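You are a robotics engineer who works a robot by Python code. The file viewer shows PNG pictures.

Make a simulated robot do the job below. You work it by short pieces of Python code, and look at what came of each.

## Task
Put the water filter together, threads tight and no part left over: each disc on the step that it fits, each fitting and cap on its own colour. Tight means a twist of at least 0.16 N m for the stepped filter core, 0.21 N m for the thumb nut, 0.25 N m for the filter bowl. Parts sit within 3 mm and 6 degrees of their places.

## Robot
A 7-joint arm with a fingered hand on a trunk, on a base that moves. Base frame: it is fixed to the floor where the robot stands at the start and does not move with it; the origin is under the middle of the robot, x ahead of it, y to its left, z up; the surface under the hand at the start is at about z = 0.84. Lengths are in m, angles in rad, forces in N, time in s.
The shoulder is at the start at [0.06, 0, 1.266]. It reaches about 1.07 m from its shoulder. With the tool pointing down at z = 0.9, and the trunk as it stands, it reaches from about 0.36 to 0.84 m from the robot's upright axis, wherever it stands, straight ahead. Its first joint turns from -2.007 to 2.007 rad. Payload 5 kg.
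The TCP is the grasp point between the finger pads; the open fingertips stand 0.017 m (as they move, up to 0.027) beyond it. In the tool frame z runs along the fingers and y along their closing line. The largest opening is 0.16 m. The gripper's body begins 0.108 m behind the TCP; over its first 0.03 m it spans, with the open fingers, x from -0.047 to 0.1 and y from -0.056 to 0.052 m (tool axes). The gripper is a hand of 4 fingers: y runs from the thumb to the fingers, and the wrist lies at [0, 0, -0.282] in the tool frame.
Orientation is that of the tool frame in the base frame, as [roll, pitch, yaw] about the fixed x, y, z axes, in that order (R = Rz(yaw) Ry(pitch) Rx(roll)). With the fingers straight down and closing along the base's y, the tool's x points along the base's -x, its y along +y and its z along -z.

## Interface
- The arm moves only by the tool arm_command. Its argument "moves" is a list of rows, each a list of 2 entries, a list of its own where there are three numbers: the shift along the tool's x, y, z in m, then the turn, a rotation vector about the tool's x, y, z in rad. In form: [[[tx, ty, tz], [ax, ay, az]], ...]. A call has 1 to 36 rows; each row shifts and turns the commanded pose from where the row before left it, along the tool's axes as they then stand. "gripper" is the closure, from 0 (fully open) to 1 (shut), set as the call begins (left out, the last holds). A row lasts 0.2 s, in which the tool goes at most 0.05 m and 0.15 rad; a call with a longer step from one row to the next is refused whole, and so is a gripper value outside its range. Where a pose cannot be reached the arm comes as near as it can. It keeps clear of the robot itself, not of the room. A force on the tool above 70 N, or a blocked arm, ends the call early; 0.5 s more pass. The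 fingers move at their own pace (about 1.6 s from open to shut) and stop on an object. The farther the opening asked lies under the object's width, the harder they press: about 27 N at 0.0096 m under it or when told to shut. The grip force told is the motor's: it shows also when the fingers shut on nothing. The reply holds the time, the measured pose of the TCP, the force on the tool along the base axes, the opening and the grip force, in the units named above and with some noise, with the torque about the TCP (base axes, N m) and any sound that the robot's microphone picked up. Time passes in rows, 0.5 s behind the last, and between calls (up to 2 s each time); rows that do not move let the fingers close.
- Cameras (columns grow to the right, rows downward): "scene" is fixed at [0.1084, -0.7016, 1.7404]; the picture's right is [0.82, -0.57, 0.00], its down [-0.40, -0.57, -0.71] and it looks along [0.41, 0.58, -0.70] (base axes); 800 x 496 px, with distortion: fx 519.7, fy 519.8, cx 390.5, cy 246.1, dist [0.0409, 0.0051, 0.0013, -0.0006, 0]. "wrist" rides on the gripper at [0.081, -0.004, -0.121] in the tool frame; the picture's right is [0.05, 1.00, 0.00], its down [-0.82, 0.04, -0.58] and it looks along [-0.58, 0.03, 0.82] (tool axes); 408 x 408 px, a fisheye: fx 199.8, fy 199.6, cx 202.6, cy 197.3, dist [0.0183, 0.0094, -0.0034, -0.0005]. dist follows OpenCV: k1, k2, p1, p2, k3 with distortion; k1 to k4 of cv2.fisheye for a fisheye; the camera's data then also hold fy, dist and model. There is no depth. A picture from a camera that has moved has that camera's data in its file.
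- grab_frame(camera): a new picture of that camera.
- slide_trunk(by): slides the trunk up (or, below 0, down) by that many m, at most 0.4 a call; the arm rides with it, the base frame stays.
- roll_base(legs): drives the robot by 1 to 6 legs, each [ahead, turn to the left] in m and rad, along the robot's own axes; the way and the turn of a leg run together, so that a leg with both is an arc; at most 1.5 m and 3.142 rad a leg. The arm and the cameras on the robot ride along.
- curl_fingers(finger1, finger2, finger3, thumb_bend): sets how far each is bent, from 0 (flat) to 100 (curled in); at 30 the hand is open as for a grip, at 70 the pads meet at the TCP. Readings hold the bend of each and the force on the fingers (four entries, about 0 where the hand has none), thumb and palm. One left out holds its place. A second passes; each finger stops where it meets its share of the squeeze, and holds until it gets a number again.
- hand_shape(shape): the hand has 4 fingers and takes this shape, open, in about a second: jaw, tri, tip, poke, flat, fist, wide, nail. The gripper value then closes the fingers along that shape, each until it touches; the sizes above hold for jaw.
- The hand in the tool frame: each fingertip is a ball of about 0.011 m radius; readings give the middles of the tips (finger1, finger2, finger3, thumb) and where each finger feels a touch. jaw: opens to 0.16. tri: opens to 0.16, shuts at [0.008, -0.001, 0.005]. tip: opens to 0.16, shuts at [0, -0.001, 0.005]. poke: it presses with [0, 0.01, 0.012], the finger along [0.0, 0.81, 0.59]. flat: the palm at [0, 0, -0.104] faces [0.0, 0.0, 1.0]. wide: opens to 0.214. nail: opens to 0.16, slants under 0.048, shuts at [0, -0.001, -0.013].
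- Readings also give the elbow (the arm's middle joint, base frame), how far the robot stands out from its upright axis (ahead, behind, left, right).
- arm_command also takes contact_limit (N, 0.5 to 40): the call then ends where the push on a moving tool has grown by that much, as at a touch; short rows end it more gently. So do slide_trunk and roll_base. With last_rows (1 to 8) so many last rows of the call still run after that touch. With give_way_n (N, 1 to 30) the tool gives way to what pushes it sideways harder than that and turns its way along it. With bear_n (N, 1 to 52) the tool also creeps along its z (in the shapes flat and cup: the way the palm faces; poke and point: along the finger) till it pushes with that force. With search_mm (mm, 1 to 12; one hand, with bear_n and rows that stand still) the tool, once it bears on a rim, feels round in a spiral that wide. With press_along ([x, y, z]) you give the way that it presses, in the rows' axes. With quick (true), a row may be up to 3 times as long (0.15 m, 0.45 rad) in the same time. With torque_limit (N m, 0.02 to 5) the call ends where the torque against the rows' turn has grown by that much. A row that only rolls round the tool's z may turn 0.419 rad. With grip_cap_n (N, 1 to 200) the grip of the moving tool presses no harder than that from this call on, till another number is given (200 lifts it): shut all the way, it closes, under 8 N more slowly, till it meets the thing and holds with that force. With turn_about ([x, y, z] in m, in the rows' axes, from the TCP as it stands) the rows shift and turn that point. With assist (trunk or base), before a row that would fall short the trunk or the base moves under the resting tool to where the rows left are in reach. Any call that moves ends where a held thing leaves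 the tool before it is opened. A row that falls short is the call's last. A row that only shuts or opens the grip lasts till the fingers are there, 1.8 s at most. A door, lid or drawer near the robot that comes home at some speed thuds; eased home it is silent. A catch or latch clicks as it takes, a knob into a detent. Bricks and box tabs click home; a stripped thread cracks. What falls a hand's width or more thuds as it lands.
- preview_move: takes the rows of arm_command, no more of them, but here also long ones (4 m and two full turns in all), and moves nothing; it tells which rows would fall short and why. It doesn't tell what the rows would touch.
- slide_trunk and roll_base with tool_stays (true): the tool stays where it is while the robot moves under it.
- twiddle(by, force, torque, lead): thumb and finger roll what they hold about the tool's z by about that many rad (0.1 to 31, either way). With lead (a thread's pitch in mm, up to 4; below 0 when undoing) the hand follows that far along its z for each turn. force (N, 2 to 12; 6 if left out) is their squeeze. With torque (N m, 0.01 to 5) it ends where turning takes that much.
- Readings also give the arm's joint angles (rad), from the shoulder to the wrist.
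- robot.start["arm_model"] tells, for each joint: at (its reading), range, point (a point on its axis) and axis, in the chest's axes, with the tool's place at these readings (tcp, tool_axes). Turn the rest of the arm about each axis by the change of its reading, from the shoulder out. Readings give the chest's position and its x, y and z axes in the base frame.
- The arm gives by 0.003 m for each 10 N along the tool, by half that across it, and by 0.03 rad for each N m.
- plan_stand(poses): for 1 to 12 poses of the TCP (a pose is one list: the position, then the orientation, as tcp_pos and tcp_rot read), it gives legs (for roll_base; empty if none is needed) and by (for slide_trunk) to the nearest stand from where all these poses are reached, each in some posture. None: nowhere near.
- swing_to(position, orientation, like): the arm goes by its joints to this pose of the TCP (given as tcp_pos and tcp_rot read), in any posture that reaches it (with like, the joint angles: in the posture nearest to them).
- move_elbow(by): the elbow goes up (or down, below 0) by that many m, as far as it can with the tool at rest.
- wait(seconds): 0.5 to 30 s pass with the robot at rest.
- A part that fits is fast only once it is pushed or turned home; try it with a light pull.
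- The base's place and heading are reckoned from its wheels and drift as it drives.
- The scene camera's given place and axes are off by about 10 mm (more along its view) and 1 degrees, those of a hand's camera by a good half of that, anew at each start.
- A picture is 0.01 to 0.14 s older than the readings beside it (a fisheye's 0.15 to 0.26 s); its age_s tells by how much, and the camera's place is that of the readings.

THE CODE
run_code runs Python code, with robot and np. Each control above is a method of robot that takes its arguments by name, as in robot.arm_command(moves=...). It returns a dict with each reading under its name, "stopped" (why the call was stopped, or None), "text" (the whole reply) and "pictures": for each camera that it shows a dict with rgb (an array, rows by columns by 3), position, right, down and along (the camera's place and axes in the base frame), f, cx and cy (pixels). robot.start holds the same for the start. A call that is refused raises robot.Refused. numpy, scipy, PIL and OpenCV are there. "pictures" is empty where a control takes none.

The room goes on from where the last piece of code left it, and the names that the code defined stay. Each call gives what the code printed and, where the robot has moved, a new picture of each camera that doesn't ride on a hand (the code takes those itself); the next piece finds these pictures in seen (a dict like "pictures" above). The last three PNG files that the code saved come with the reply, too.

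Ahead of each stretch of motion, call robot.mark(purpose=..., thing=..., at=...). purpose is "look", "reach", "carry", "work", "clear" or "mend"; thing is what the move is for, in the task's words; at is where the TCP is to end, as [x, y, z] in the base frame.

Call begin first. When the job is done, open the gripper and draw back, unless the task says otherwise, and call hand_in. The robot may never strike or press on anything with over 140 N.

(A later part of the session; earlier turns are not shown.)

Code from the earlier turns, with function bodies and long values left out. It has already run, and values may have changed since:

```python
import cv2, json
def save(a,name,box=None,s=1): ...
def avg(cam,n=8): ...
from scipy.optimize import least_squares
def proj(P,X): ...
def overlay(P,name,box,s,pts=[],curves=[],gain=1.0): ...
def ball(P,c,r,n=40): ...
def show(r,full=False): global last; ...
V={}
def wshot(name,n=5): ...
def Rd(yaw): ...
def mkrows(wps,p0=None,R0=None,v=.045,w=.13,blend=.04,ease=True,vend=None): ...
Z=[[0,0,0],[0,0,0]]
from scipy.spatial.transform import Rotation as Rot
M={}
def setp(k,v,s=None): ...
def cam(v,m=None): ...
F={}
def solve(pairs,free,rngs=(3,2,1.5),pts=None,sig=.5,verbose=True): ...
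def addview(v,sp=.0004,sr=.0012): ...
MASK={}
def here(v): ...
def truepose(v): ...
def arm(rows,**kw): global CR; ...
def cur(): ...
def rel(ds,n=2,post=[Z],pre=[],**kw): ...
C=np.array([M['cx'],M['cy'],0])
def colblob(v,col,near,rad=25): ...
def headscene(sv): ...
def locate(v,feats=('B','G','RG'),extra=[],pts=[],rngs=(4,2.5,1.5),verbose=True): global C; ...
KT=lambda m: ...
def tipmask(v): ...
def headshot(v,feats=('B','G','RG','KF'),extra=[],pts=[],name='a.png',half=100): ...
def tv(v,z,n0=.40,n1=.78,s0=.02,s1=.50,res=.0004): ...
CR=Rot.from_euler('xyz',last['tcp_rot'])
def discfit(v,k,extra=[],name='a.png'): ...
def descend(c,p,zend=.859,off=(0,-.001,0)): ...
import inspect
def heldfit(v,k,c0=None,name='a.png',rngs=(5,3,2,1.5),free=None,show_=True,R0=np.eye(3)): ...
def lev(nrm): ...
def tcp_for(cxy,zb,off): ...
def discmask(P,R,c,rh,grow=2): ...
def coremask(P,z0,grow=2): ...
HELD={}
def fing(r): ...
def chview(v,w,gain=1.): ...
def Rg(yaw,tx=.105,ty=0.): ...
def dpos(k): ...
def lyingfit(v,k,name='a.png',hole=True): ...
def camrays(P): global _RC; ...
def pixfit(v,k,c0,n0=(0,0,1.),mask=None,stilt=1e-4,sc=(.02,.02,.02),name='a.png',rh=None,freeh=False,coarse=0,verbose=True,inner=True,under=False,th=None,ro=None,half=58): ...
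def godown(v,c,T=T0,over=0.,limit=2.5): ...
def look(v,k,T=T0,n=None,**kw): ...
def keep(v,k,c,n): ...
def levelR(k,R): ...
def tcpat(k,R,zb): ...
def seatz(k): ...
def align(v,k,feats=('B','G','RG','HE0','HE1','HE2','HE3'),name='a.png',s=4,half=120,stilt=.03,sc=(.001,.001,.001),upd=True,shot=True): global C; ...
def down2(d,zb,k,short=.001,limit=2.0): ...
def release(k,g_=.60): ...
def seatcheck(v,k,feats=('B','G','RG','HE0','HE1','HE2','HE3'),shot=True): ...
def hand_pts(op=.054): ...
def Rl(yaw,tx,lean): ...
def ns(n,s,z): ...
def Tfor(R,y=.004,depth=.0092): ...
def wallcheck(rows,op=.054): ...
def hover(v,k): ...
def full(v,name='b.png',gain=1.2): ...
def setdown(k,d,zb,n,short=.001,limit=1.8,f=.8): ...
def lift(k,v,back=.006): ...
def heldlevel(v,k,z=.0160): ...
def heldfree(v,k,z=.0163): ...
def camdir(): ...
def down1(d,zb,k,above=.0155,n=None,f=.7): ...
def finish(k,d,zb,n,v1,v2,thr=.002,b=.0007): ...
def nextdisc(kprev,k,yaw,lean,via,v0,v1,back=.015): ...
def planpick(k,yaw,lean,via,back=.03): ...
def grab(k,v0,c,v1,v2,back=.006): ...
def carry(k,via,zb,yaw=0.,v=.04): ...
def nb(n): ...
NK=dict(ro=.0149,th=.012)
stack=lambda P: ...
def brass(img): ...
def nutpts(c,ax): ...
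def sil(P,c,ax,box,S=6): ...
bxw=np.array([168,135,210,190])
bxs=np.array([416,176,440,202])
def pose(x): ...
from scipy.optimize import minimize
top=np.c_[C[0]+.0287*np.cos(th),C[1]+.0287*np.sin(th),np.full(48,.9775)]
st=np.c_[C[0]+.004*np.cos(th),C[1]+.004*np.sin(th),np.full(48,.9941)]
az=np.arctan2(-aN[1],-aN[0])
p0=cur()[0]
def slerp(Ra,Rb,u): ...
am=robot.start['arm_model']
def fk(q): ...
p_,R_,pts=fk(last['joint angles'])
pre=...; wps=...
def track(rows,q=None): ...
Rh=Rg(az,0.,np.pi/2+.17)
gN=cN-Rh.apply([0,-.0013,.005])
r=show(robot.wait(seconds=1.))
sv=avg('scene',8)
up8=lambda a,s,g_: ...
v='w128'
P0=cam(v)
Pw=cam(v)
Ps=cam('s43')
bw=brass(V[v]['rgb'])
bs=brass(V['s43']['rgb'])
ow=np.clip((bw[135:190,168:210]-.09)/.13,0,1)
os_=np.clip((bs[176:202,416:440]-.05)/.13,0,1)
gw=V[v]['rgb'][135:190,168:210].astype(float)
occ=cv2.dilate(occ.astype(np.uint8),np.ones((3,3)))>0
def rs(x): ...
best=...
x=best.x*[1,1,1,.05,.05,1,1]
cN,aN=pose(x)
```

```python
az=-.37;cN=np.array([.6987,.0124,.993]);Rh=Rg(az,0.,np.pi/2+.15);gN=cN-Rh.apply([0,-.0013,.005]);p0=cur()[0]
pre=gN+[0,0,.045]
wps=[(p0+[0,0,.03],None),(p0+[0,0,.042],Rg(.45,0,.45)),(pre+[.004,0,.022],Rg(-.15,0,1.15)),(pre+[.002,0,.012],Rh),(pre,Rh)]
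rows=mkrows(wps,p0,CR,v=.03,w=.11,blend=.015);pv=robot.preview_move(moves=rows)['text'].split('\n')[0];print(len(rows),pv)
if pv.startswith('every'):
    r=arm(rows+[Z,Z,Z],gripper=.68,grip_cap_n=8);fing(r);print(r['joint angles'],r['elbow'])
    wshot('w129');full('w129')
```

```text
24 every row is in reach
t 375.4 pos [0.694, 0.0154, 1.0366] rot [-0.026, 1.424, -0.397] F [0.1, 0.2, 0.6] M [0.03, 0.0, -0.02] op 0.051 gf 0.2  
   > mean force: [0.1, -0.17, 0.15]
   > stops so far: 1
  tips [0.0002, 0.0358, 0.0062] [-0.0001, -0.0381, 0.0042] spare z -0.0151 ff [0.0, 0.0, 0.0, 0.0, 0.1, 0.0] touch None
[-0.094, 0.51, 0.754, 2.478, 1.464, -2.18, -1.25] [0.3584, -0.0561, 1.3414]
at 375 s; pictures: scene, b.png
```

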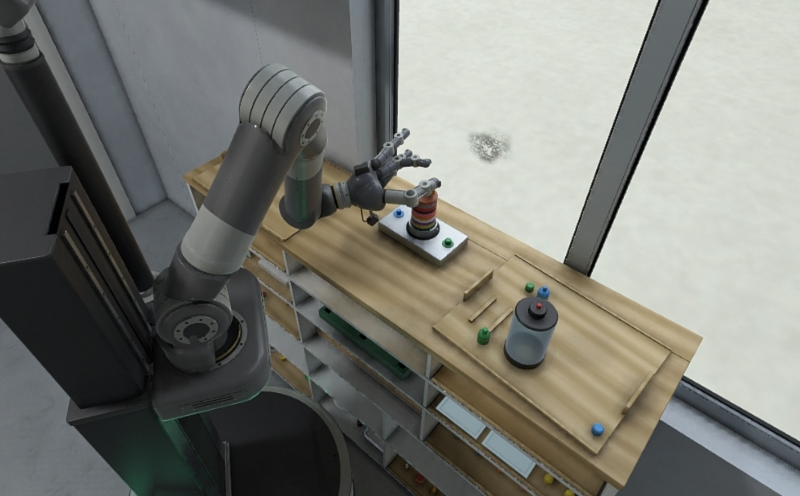

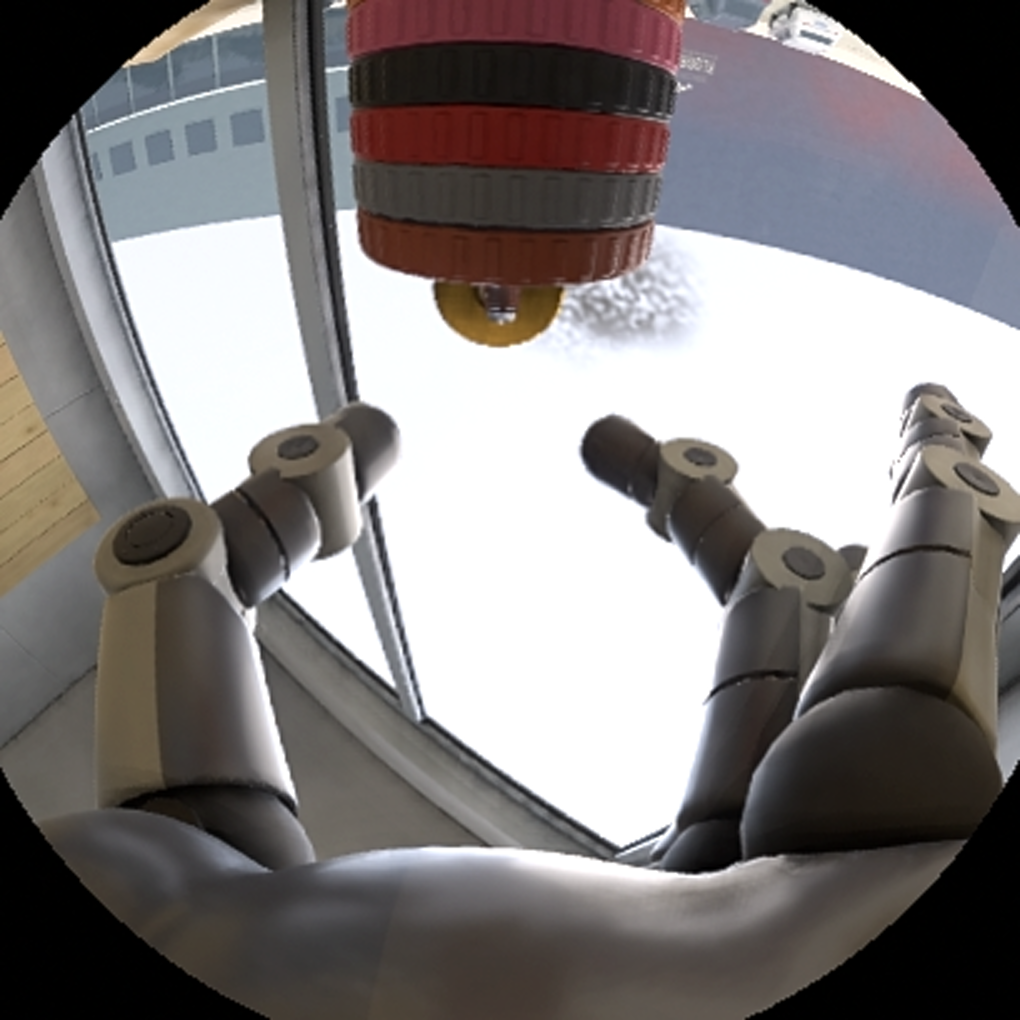

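```python
def sideshot(v,levels=(.9775,.9685,.9595,.9505),name='a.png',nut=True):
    addview(v,.00001,.002);MASK[v]=tipmask(v)
    for a,b in dict(Sx=C[0],Sy=C[1],Sz=0.).items(): setp(a,b)
    fs=[]
    for j,z in enumerate(levels):
        F[f'SL{j}']=dict(k='circ',x='Sx',y='Sy',z1=(lambda m,z=z:z+m['Sz']),r=.0288,side='near',n=72);fs.append(f'SL{j}')
    def silh(sg):
        def e(m):
            o=cam(v,m)['position'][:2];c=np.array([m['Sx'],m['Sy']]);d=o-c;L=np.linalg.norm(d);a=np.arctan2(d[1],d[0])+sg*np.arccos(.0288/L)
            q=c+.0288*np.array([np.cos(a),np.sin(a)]);return np.r_[q,.945+m['Sz']],np.r_[q,.976+m['Sz']]
        return e
    F['SA']=dict(k='seg',ends=silh(1));F['SB']=dict(k='seg',ends=silh(-1));fs+=['SA','SB']
    E=solve([(v,f) for f in fs],['Sx','Sy','Sz'],rngs=(7,4,2.5,1.5),pts=[])
    sh=np.array([M['Sx']-C[0],M['Sy']-C[1],M['Sz']]);print('stack shift in this view mm',(1e3*sh).round(1))
    P=cam(v);cs=[proj(P,q+sh) for q in(nutpts(cN,aNn)[0],st)] if nut else []
    u=proj(P,C+sh+[0,0,.985])[0].round().astype(int)
    overlay(P,name,(u[0]-75,max(u[1]-85,0),u[0]+75,u[1]+45),6,[e['q'] for e in E],cs,1.2);return sh
aNn=np.array([-np.cos(az)*np.cos(.2),-np.sin(az)*np.cos(.2),-np.sin(.2)])
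sh=sideshot('w129')
```

```text
Sx=0.6906(0.1) Sy=0.0160(0.1) Sz=-0.0027(0.0)
rms px w129.SL0:0.34 w129.SL1:0.55 w129.SL2:0.42 w129.SL3:0.44 w129.SA:0.43 w129.SB:0.54
pts []
stack shift in this view mm [-1.1 -0.8 -2.7]
at 375 s; pictures: a.png
```

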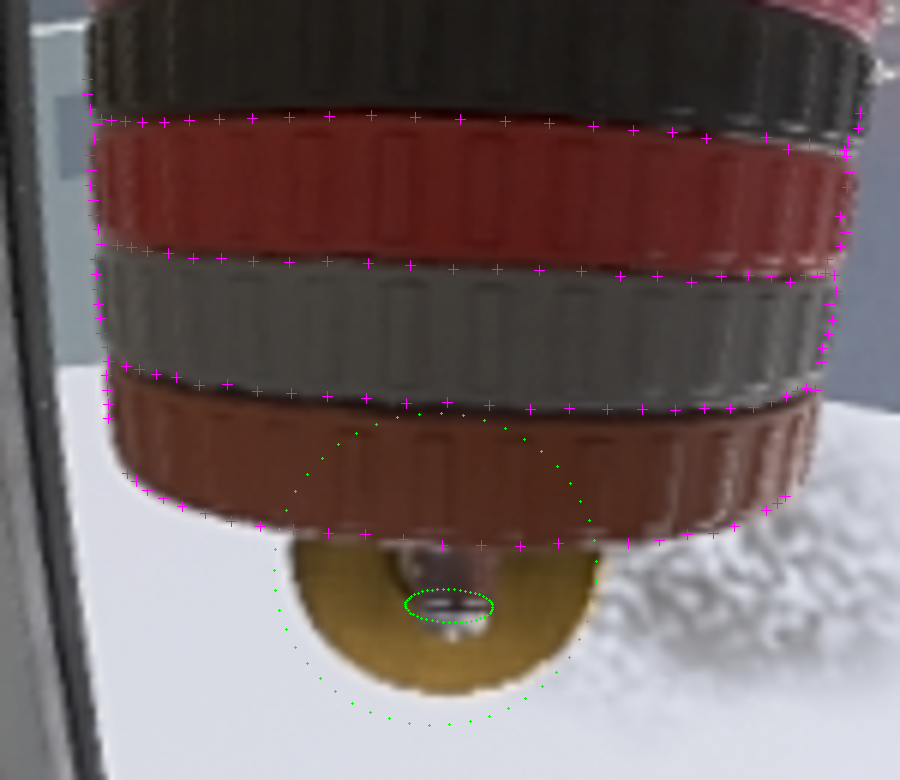

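```python
p,R=here('w129');tgt=cN+sh+R.apply([0,.001,0])-R.apply([0,-.0013,.005])+[0,0,.0005];d=tgt-p;print(d)
h=np.r_[d[:2],0];z=d[2]
rows=[h*.5+[0,0,z*.12],h*.5+[0,0,z*.12]]+[[0,0,z*.1]]*7+[[0,0,z*.06]]
r=rel(rows,n=1,post=[Z],contact_limit=2.0);fing(r);print(r['joint angles'])
wshot('w130');sh2=sideshot('w130',levels=(.9775,.9685,.9595,.9505,.9415,.9325));p,R=here('w130')
print('nut centre in tool',R.inv().apply(cN+sh2+R.apply([0,.001,0])-p))
sv=avg('scene',8);V['s44']=sv;save(up8(sv['rgb'][160:240,360:460],10,1.4),'b.png')
```

```text
[ 0.0011  0.0009 -0.0462]
t 377.8 pos [0.6948, 0.0156, 0.9904] rot [-0.025, 1.424, -0.395] F [-0.5, 0.7, 0.5] M [-0.01, 0.01, -0.06] op 0.051 gf 0.0  
   > stops so far: 1
  tips [0.0002, 0.0358, 0.0062] [-0.0001, -0.0381, 0.0042] spare z -0.0151 ff [0.1, 0.0, 0.0, 0.0, 0.1, 0.0] touch None
[-0.185, 0.656, 0.648, 2.456, 1.541, -2.368, -1.068]
Sx=0.6929(0.2) Sy=0.0149(0.1) Sz=0.0012(0.2)
rms px w130.SL0:1.12 w130.SL1:0.66 w130.SL2:0.63 w130.SL3:0.90 w130.SL4:0.69 w130.SL5:1.05 w130.SB:0.31
pts []
stack shift in this view mm [ 1.3 -1.9  1.2]
nut centre in tool [-0.0024 -0.0029  0.0086]
at 378 s; pictures: scene, a.png, b.png
```

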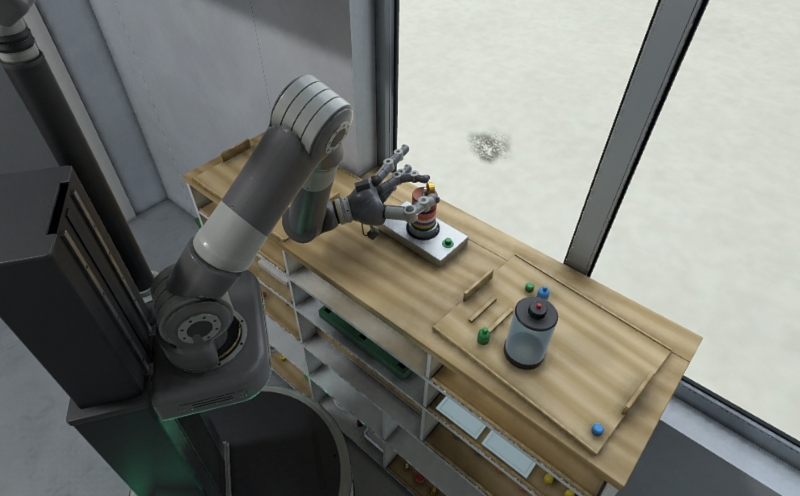

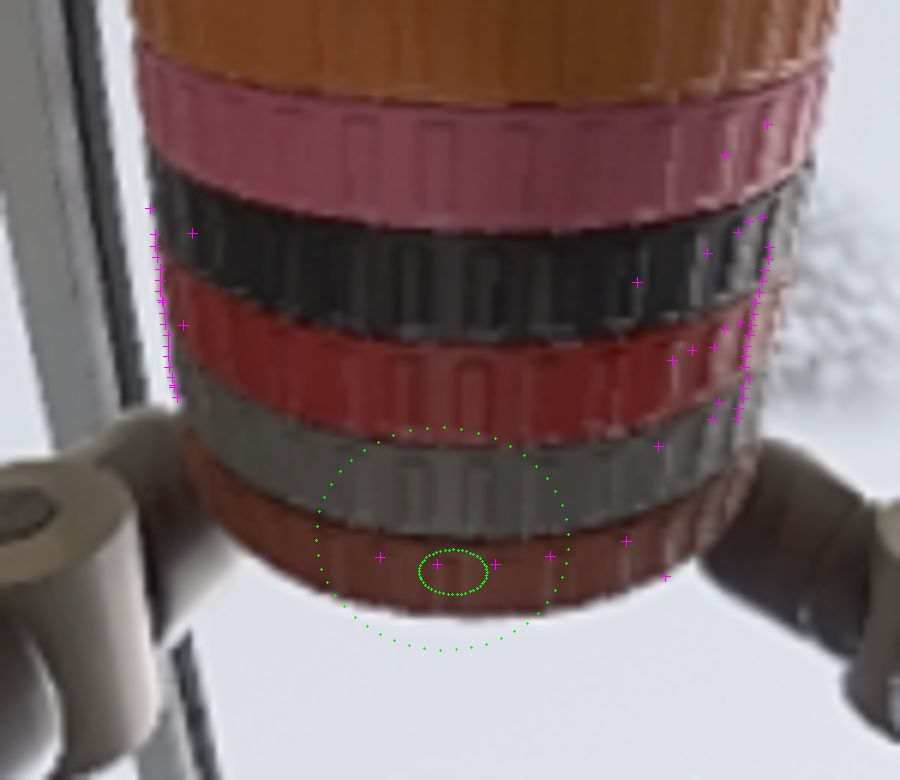

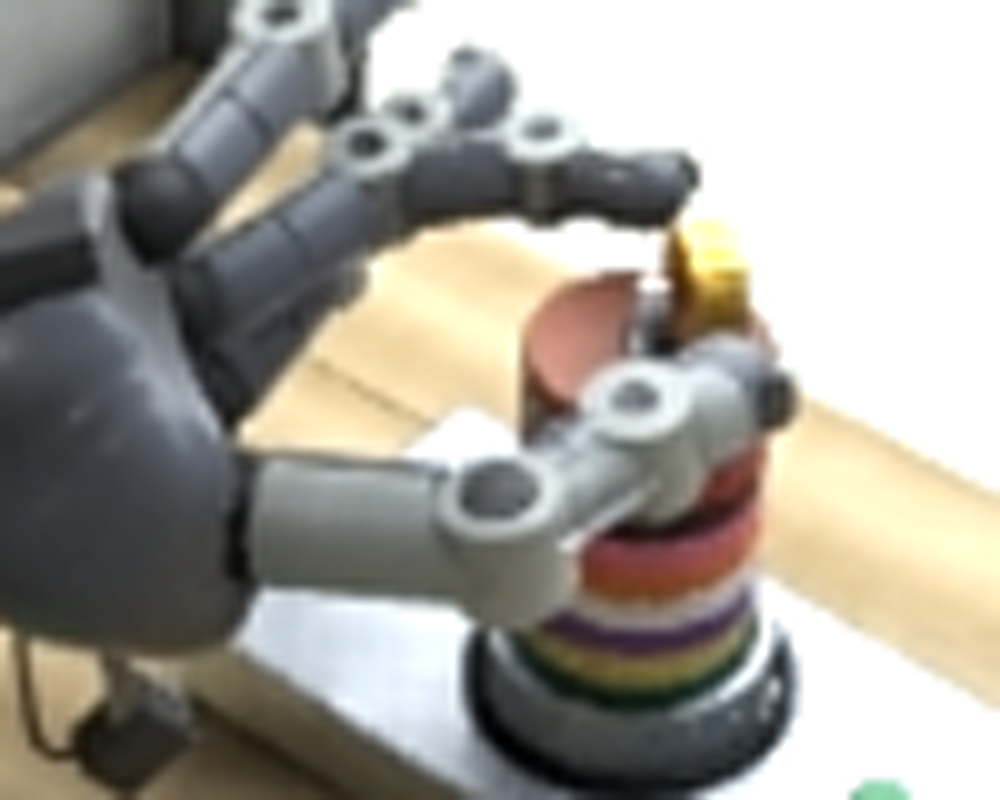

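```python
exec(inspect.getsource(sideshot).replace("nut=True):","nut=True,s0=(0,0,0)):").replace("dict(Sx=C[0],Sy=C[1],Sz=0.)","dict(Sx=C[0]+s0[0],Sy=C[1]+s0[1],Sz=s0[2])"))
sh2=sideshot('w130',levels=(.9775,.9685,.9595,.9505,.9415,.9325),s0=sh,name='c.png',nut=False)
# nut: arc in w129, blob in the scene
Pw=cam('w129');Ps=cam('s44');img=V['w129']['rgb'].astype(float)
bxw=np.array([168,116,232,144]);bxs=np.array([420,178,442,193])
ow=np.clip((215-img[116:144,168:232,2])/140,0,1)
dm=discmask(Pw,np.eye(3),C+sh+[0,0,.9775],.0001,1)[116:144,168:232];occ=dm|(np.arange(168,232)[None]>224)
cy=np.zeros((408,408),np.uint8);u=proj(Pw,C+sh+[0,0,.993])[0];cv2.circle(cy,(int(u[0]),int(u[1])),12,1,-1);occ|=cy[116:144,168:232]>0
a_=V['s44']['rgb'].astype(float)[178:193,420:442];os_=np.clip(((a_[...,1]-a_[...,2])/(a_.sum(2)+1)-.04)/.12,0,1)
def pose2(x): return C+np.array([x[0]*1e-3,x[1]*1e-3,.9775+.0149]),-np.array([np.cos(x[2]),np.sin(x[2]),0])
def rs(x):
    c,ax=pose2(x);return np.r_[((sil(Pw,c+sh+[0,0,x[3]*1e-3],ax,bxw)-ow)*~occ).ravel(),2*(sil(Ps,c+[0,0,0],ax,bxs)-os_).ravel(),x[3]/.5]
for x0 in([11,-4,-4,0],[13,-6,-2,0],[12,-2,-6,0]):
    b_=minimize(lambda x:(rs(x*[1,1,.1,1])**2).sum(),np.array(x0,float),method='Powell',options=dict(xtol=.02,ftol=1e-5));x=b_.x*[1,1,.1,1];print(x.round(2),round(b_.fun,1))
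cN,aN=pose2(x)
overlay(Pw,'a.png',(160,95,240,150),11,[],[proj(Pw,q+sh) for q in(*nutpts(cN,aN),top,st)],1.2)
p,R=here('w130');tips=[proj(Ps,p-sh2+R.apply(t)) for t in np.array(last['fingertips'])[[1,3]]]
overlay(Ps,'b.png',(405,168,450,213),20,tips,[proj(Ps,q) for q in(*nutpts(cN,aN),top,st)],1.2)
print('nut centre in tool',R.inv().apply(cN+sh2-p),'axis in tool',R.inv().apply(-aN))
```

```text
Sx=0.6911(0.2) Sy=0.0165(0.1) Sz=-0.0042(0.1)
rms px w130.SL0:0.33 w130.SL2:0.41 w130.SL3:0.51 w130.SL4:0.42 w130.SL5:0.74 w130.SB:1.92
pts []
stack shift in this view mm [-0.5 -0.3 -4.2]
[12.   -5.54 -0.54 -0.1 ] 29.2
[12.11 -5.58 -0.49  0.04] 29.5
[12.3  -5.6  -0.49  0.13] 29.7
nut centre in tool [ 0.004  -0.0023  0.0108] axis in tool [ 0.1417 -0.122   0.9824]
at 378 s; pictures: c.png, a.png, b.png
```

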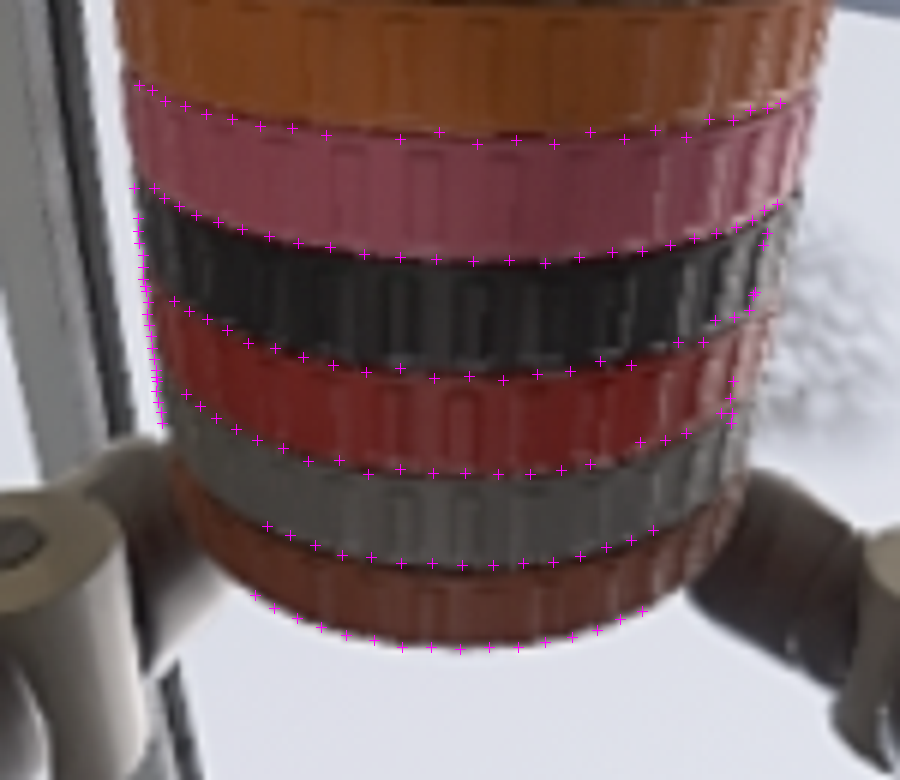

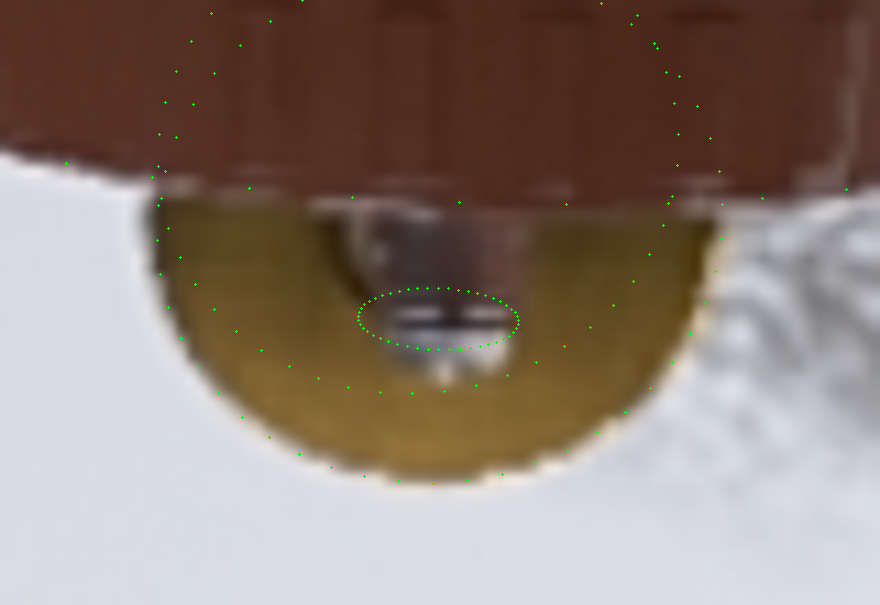

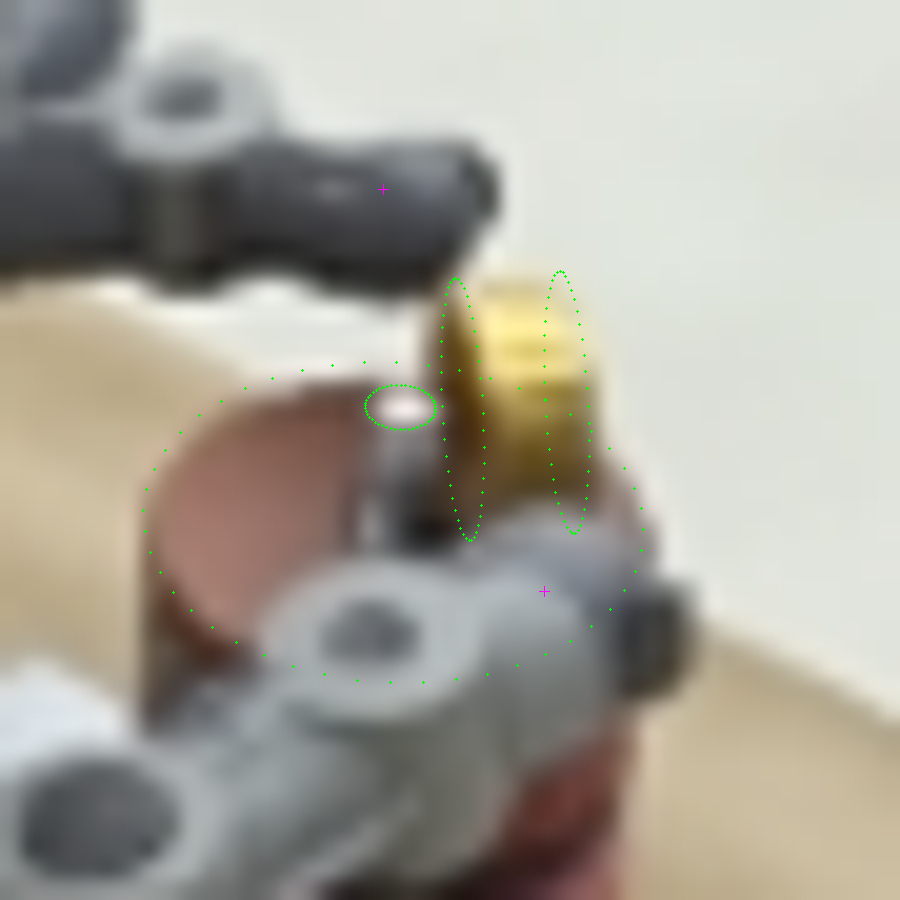

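```python
Rh=Rg(-.42,0.,np.pi/2);p,R=here('w130');shm=np.array([sh2[0],sh2[1],-.0032])
cN=C+np.array([.0118,-.0055,.9924]);tgt=cN+shm-Rh.apply([0,-.0013,.005]);print('move',tgt-p)
p0=cur()[0];rows=mkrows([(p0+tgt-p,Rh)],p0,CR,v=.004,w=.045);print(len(rows))
r=arm(rows+[Z,Z],contact_limit=2.5);fing(r)
wshot('w131');sh3=sideshot('w131',levels=(.9775,.9685,.9595,.9505,.9415,.9325),s0=sh2,name='a.png',nut=False)
p,R=here('w131');print('nut centre in tool',R.inv().apply(cN+sh3-p))
V['s45']=avg('scene',8);Ps=cam('s45')
tips=[ball(Ps,p-sh3+R.apply(t),r_) for t,r_ in zip(np.array(last['fingertips'])[[1,3]],(.0095,.0118))]
overlay(Ps,'b.png',(405,168,450,213),20,[],[proj(Ps,q) for q in(*nutpts(cN,-Rh.apply([0,0,1])),top,st)]+tips,1.2)
```

```text
move [ 0.0051 -0.0029 -0.0014]
5
t 379.7 pos [0.7014, 0.0136, 0.9901] rot [-2.533, 1.569, -2.95] F [-0.6, -0.7, 0.6] M [0.01, 0.0, 0.0] op 0.051 gf 0.0  
   > mean force: [0.15, 0.01, -0.06]
   > stops so far: 1
  tips [0.0002, 0.0358, 0.0062] [-0.0001, -0.0381, 0.0042] spare z -0.0151 ff [0.0, 0.0, 0.0, 0.0, 0.1, 0.0] touch None
Sx=0.6917(0.1) Sy=0.0169(0.1) Sz=-0.0013(0.1)
rms px w131.SL0:0.38 w131.SL2:0.33 w131.SL3:0.35 w131.SL4:0.31 w131.SL5:0.74 w131.SB:0.48
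pts []
stack shift in this view mm [ 0.1  0.2 -1.3]
nut centre in tool [-0.0011 -0.001   0.0049]
at 380 s; pictures: scene, a.png, b.png
```

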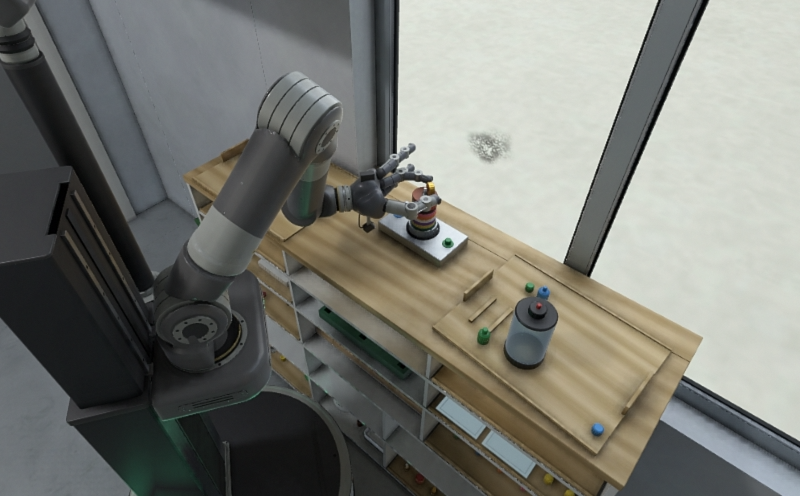

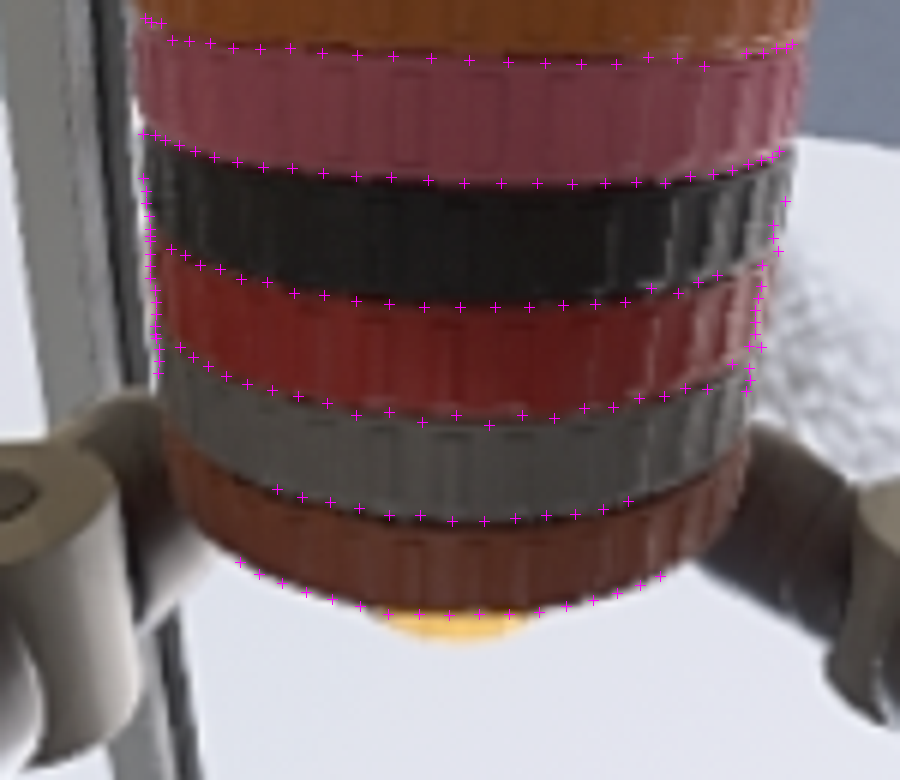

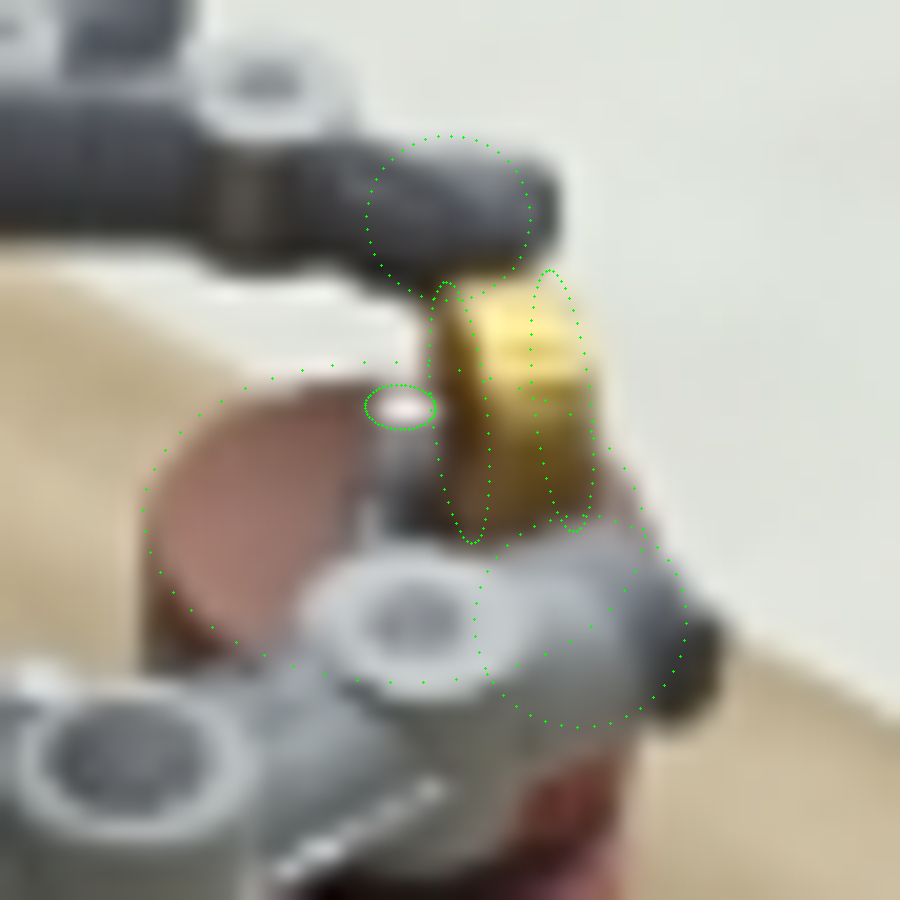

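```python
r=arm([Z]*7,gripper=.92,grip_cap_n=7.5);fing(r)
V['s46']=avg('scene',8);Ps=cam('s46')
overlay(Ps,'b.png',(405,168,450,213),20,[],[proj(Ps,q) for q in(*nutpts(cN,-Rh.apply([0,0,1])),top,st)],1.2)
```

```text
t 382.2 pos [0.7014, 0.0135, 0.9902] rot [-2.267, 1.566, -2.686] F [0.2, 0.1, 0.2] M [-0.03, -0.01, -0.04] op 0.0254 gf 7.0  
   > mean force: [0.08, -0.07, -0.08]
   > touch: [-, [0.0001, 0.0141, 0.0065], -, [-0.0002, -0.0154, 0.003]]
   > stops so far: 1
  tips [0.0002, 0.0222, 0.0058] [-0.0001, -0.026, 0.004] spare z 0.0039 ff [0.1, 6.2, 0.0, 0.0, 6.3, 0.0] touch [None, [0.0001, 0.0141, 0.0065], None, [-0.0002, -0.0154, 0.003]]
at 382 s; pictures: scene, b.png
```

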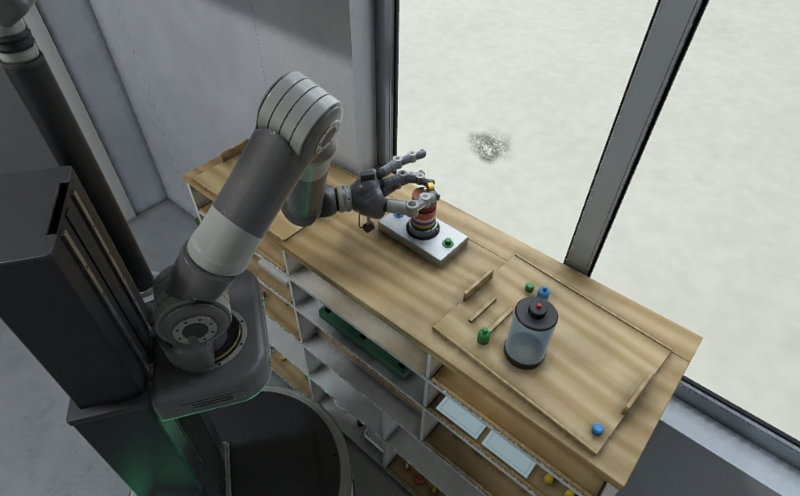

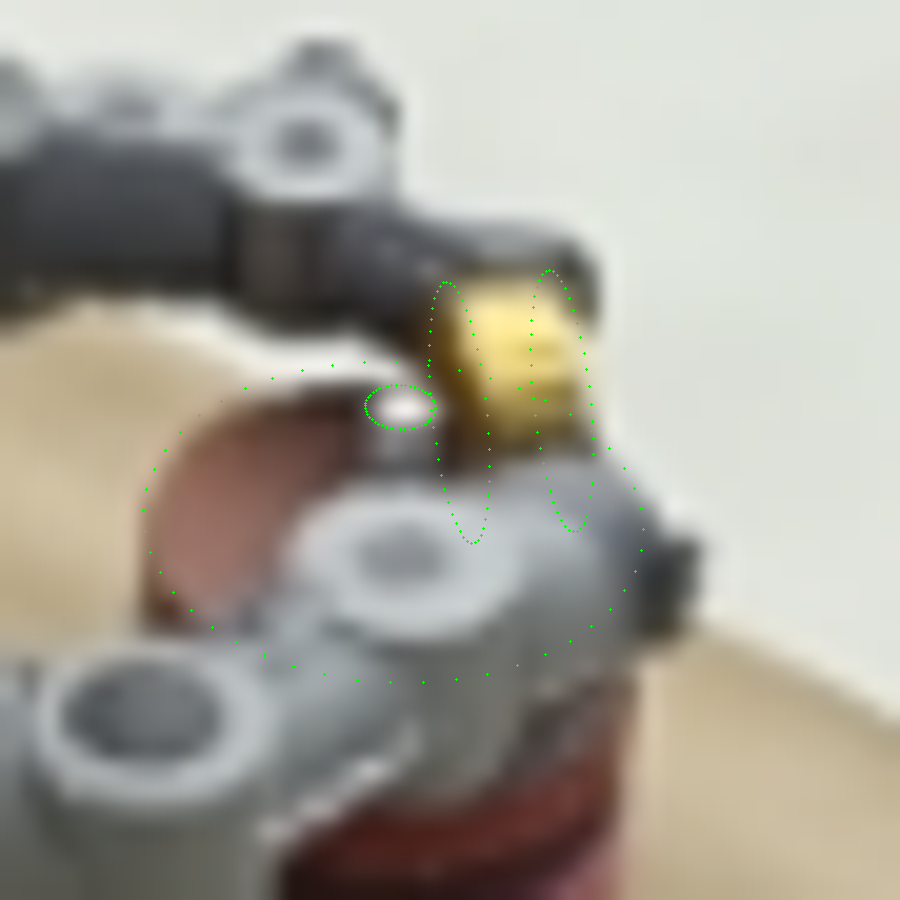

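```python
r=rel([[.0005,-.0002,.003],[.0005,-.0002,.008],[0,0,.012],[-.002,.001,.012]],n=1,post=[Z],grip_cap_n=9);fing(r)
def nutfit(v,T=(0,-.001,-.001),n0=(0,.05,-1.),name='a.png',sz=.001,stilt=.15):
    "the held nut, in the tool's own axes (any hand attitude)"
    p,R=here(v);Rv=Rd(0.);G=(Rv*R.inv()).as_matrix();P=dict(V[v]);P['position']=G@(P['position']-p)+[.5,0,1.]
    for a in('right','down','along'): P[a]=G@P[a]
    u=v+'v';V[u]=P;addview(u);pp,RR=here(u)
    c,n=pixfit(u,'nut',pp+RR.apply(T),RR.apply(n0),tipmask(u),stilt=stilt,sc=(.003,.003,sz),coarse=2,inner=False,half=40,name=name,**NK)
    HELD['nut']=(RR.inv().apply(c-pp),RR.inv().apply(n))
wshot('w132');nutfit('w132')
```

```text
t 383.5 pos [0.6989, 0.0137, 1.0246] rot [-2.416, 1.565, -2.834] F [1.1, 0.3, -1.2] M [-0.01, -0.01, -0.01] op 0.0247 gf 9.2  
   > touch: [-, [-0.0003, 0.0145, 0.0073], -, [0.0002, -0.0146, 0.0038]]
   > stops so far: 1
  tips [0.0002, 0.0222, 0.0058] [-0.0001, -0.026, 0.004] spare z 0.0039 ff [0.0, 7.5, 0.1, 0.0, 7.5, 0.1] touch [None, [-0.0003, 0.0145, 0.0073], None, [0.0002, -0.0146, 0.0038]]
nut: top in tool [-1.7 -1.6 -1. ] normal in tool [-0.036 -0.055 -0.998] world n [ 0.036 -0.055] z 1.001 | sd [0.49 0.12 0.8 ] [0.011 0.017] bias -0.01 blur 0.73 hole 9.8 rms 5.7
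at 384 s; pictures: scene, a.png
```

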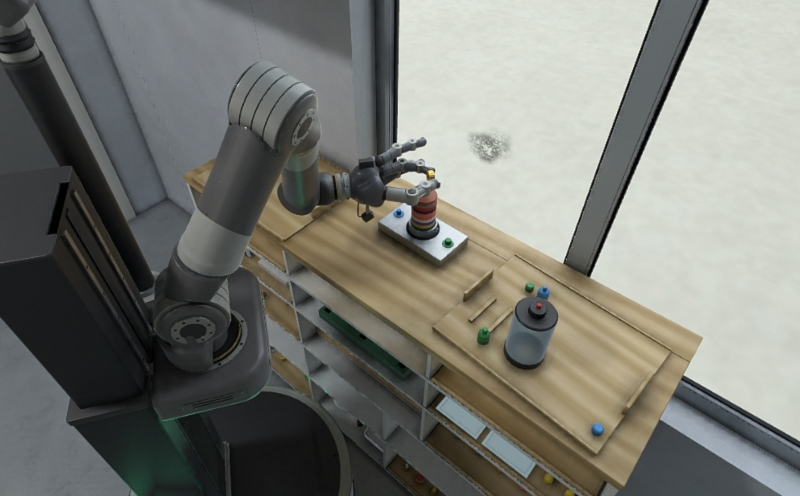

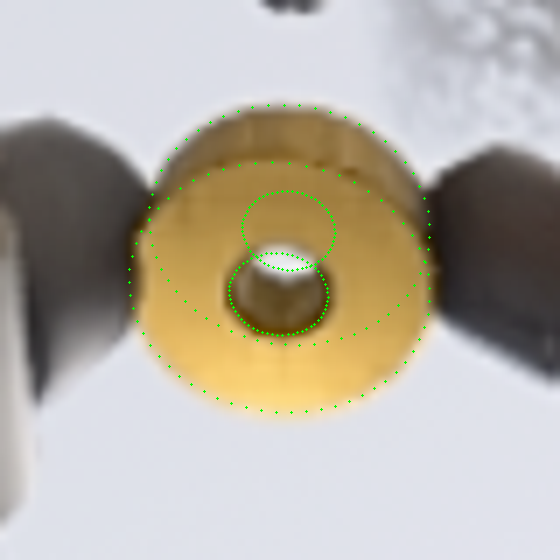

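```python
robot.mark(purpose='carry',thing='thumb nut',at=[.692,.016,1.004])
R1=levelR('nut',Rd(1.0));p0=cur()[0]
lo=np.array([C[0],C[1],1.002+.012])-R1.apply(HELD['nut'][0])
wps=[(np.array([.697,.014,1.048]),Rg(-.2,0,1.2)),(np.array([.693,.015,1.045]),Rg(.4,0,.45)),(lo+[0,0,.022],R1),(lo+[0,0,.004],R1)]
rows=mkrows(wps,p0,CR,v=.03,w=.11,blend=.012);pv=robot.preview_move(moves=rows)['text'].split('\n')[0];print(len(rows),pv)
if pv.startswith('every'):
    r=arm(rows+[Z,Z,Z]);fing(r);print(r['joint angles'],r['elbow'],r["joints allow a turn about the tool's z of"])
    wshot('w133');nutfit('w133',T=HELD['nut'][0],n0=HELD['nut'][1],stilt=.05);full('w133')
```

```text
21 every row is in reach
t 388.5 pos [0.6898, 0.0167, 1.0176] rot [-3.085, 0.039, -2.141] F [-0.5, 0.1, -0.8] M [0.02, 0.01, 0.0] op 0.0244 gf 8.9  
   > mean force: [-0.14, 0.05, -0.64]
   > touch: [-, [0.0001, 0.0136, 0.0069], -, [0.0002, -0.0155, 0.0045]]
   > stops so far: 1
  tips [0.0002, 0.0222, 0.0058] [-0.0004, -0.025, 0.0036] spare z 0.0039 ff [0.1, 7.3, 0.0, 0.1, 7.3, 0.1] touch [None, [0.0001, 0.0136, 0.0069], None, [0.0002, -0.0155, 0.0045]]
[0.339, 0.433, 1.012, 1.602, -0.833, 1.491, -2.601] [0.3068, -0.1211, 1.3617] [5.934, -0.524]
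nut: top in tool [-1.8 -1.3 -0.8] normal in tool [ 0.001 -0.012 -1.   ] world n [-0.001 -0.012] z 1.0008 | sd [0.5  0.05 0.81] [0.007 0.008] bias -0.02 blur 0.57 hole 9.8 rms 8.4
at 389 s; pictures: scene, a.png, b.png
```

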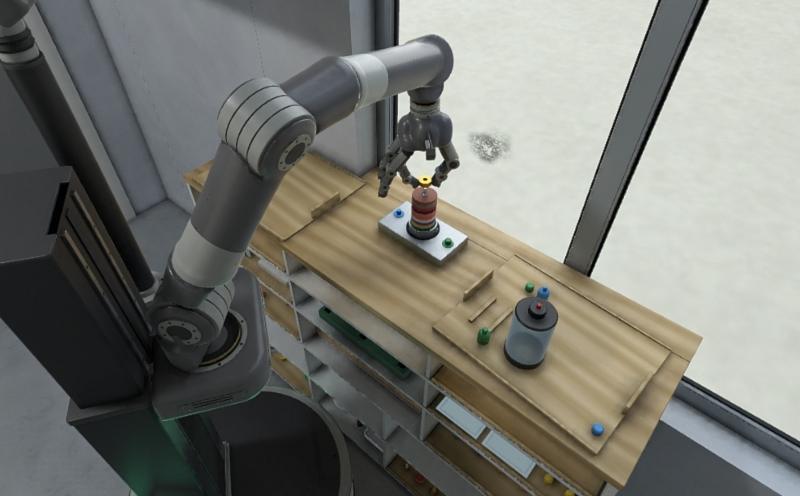

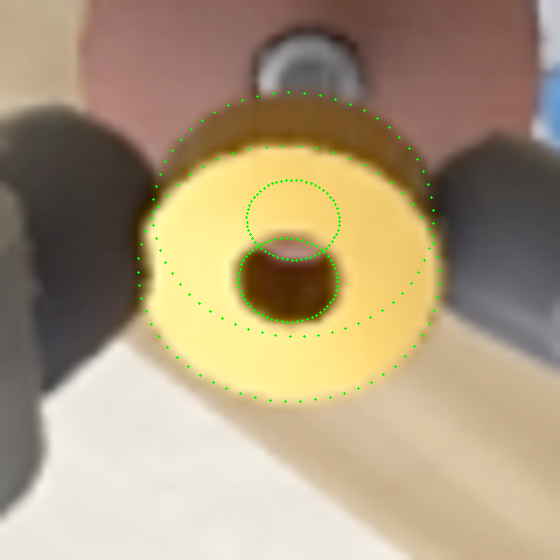

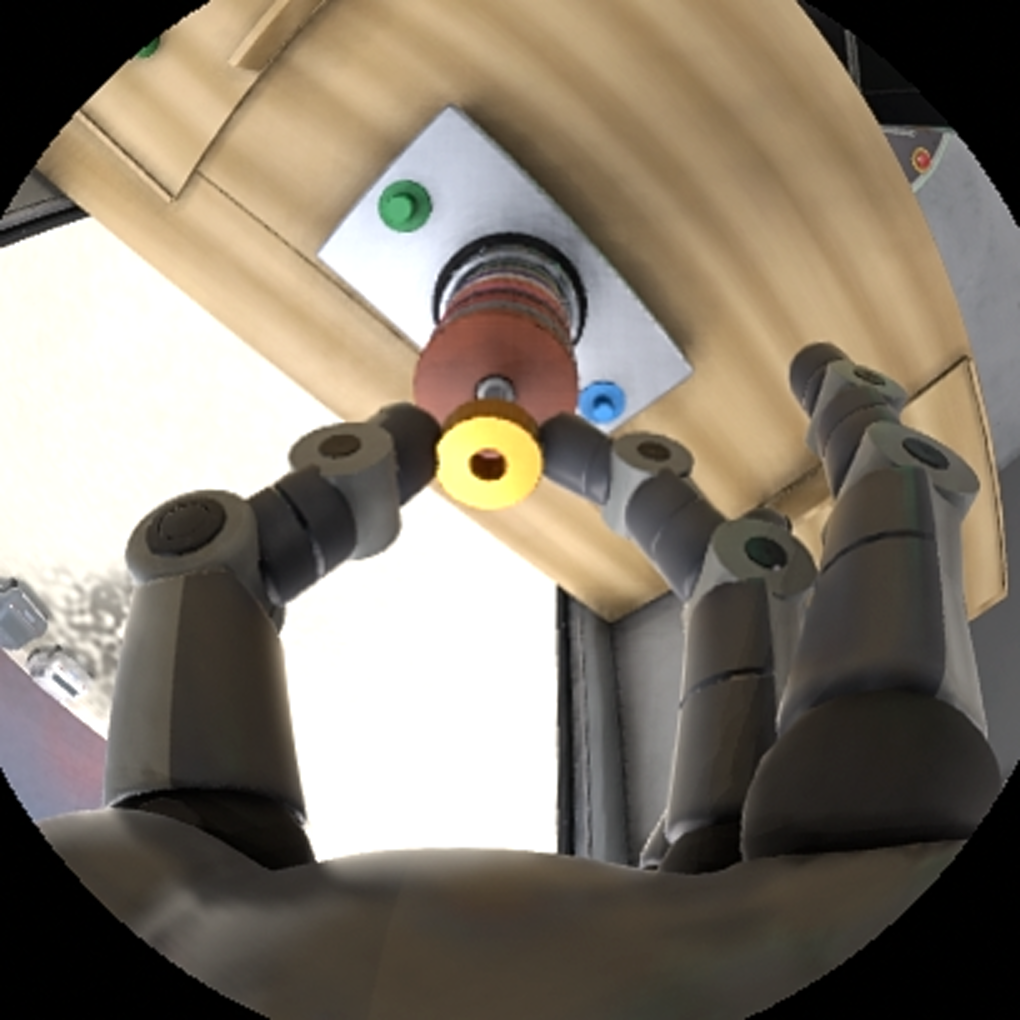

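```python
def nutmask(P,c,n,grow=2):
    m=np.zeros((408,408),np.uint8);cv2.fillPoly(m,[cv2.convexHull(proj(P,np.vstack(nutpts(c-.006*n,n+[1e-6,0,0]))).round().astype(np.int32))],1)
    return cv2.dilate(m,np.ones((2*grow+1,2*grow+1),np.uint8))>0
def nutalign(v,shot=True,held=True):
    if shot: wshot(v)
    addview(v);P0=cam(v);p,R=here(v);ct,nt=HELD['nut'];tm=tipmask(v)|nutmask(P0,p+R.apply(ct),R.apply(nt),3)
    MASK[v]=tm|stack(P0);E=locate(v,('B','G','RG','HE0','HE1','HE2','HE3'),verbose=False)
    pt,Rt=truepose(v);P=cam(v)
    cb,_=pixfit(v,'brown',C+[0,0,.9775],mask=tm,sc=(.003,.003,.00005),inner=False,verbose=False,name=None,th=.009)
    c=pt+Rt.apply(ct);n=Rt.apply(nt);b=c-.012*n
    print('C',C[:2].round(4),'Ha',round(M['Ha'],3),'disc off mm',(1e3*(cb-C)[:2]).round(2),'| tcp',pt.round(4),'nut bottom z',round(b[2],4),'shift mm',(1e3*(C-b)[:2]).round(2),'normal',n[:2].round(3),'axis in tool',(1e3*Rt.inv().apply(C+[0,0,pt[2]-.005]-pt)).round(1))
    t_=np.linspace(0,2*np.pi,40);rg=lambda r,z:proj(P,np.c_[C[0]+r*np.cos(t_),C[1]+r*np.sin(t_),np.full(40,z)])
    overlay(P,'a.png',(140,100,255,215),8,[],[rg(.0287,.9775),rg(.0072,.9775),rg(.004,.9941)]+[proj(P,q) for q in nutpts(c-.006*n,n+[1e-6,0,0])],1.2)
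    return np.r_[(C-b)[:2],0],b[2],n
HELD['nut']=(np.array([-.0014,-.0013,-.0013]),np.array([-.005,-.018,-1.]))
d,zb,n=nutalign('w133',shot=False)
```

```text
C [0.6916 0.0167] Ha 0.244 disc off mm [-0.01  0.25] | tcp [0.6895 0.0175 1.0182] nut bottom z 1.0076 shift mm [-0.26 -1.37] normal [-0.048 -0.008] axis in tool [-0.3 -1.9  5.1]
at 389 s; pictures: a.png
```

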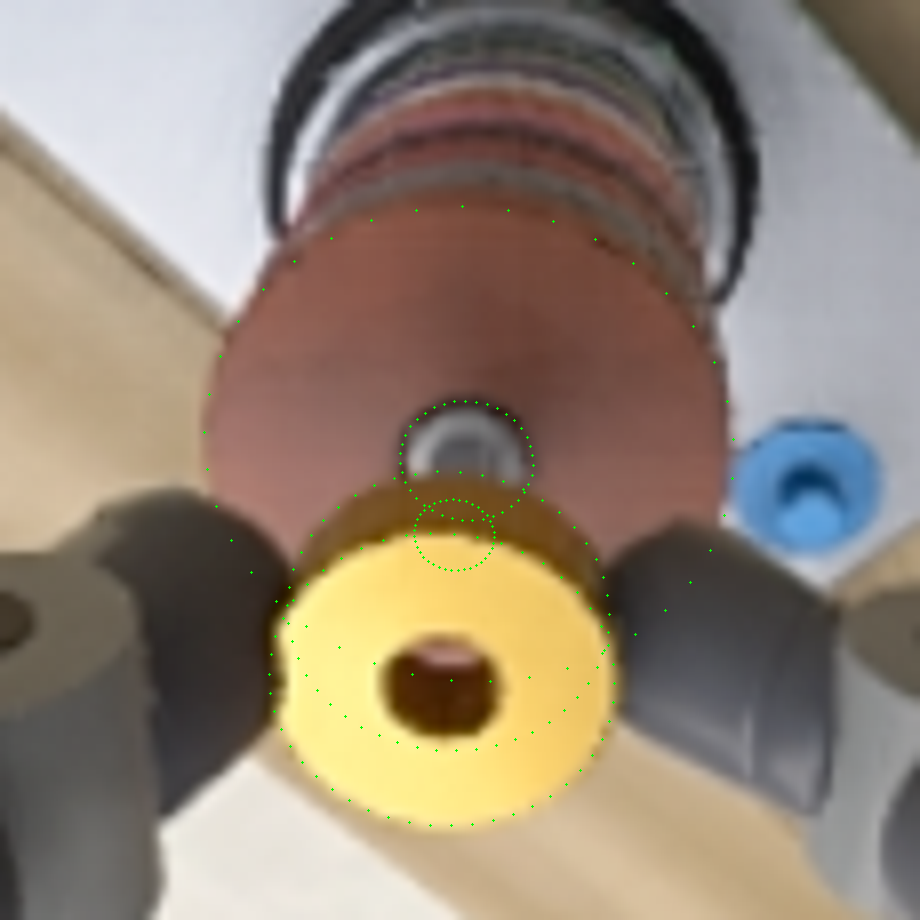

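```python
def shiftturn(d,Rto,W,ab,post=[Z,Z],**kw):
    rv=(Rto*CR.inv()).as_rotvec();R=CR;rows=[]
    for a,b in W:
        rows.append([R.inv().apply(np.r_[d[:2]*a,d[2]*b]).round(6).tolist(),R.inv().apply(rv*a).round(6).tolist()]);R=Rot.from_rotvec(rv*a)*R
    r=arm(rows+post,turn_about=[float(a) for a in ab],**kw);fing(r);return r
ab=HELD['nut'][0]+[0,0,.012]
r=shiftturn(d+[0,0,.9985-zb],Rd(1.22),[(.35,.2),(.4,.3),(.25,.3),(0,.2)],ab,post=[Z,Z,Z]);print(r['joint angles'])
d,zb,n=nutalign('w134')
```

```text
t 390.0 pos [0.6913, 0.0148, 1.0094] rot [-3.14, -0.001, -1.925] F [0.5, 0.4, 0.6] M [0.0, 0.02, -0.04] op 0.0244 gf 9.6  
   > mean force: [-0.29, 0.15, -0.42]
   > touch: [-, [0.0001, 0.014, 0.0073], -, [-0.0004, -0.0142, 0.0039]]
   > stops so far: 1
  tips [0.0002, 0.0222, 0.0058] [-0.0004, -0.025, 0.0036] spare z 0.0039 ff [0.0, 7.3, 0.0, 0.0, 7.3, 0.1] touch [None, [0.0001, 0.014, 0.0073], None, [-0.0004, -0.0142, 0.0039]]
[0.305, 0.499, 1.007, 1.55, -0.904, 1.588, -2.838]
C [0.6899 0.017 ] Ha 0.243 disc off mm [ 0.25 -0.46] | tcp [0.6883 0.0151 1.0075] nut bottom z 0.9968 shift mm [0.11 0.97] normal [0.017 0.   ] axis in tool [-2.3 -0.9  5. ]
at 390 s; pictures: scene, a.png
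```

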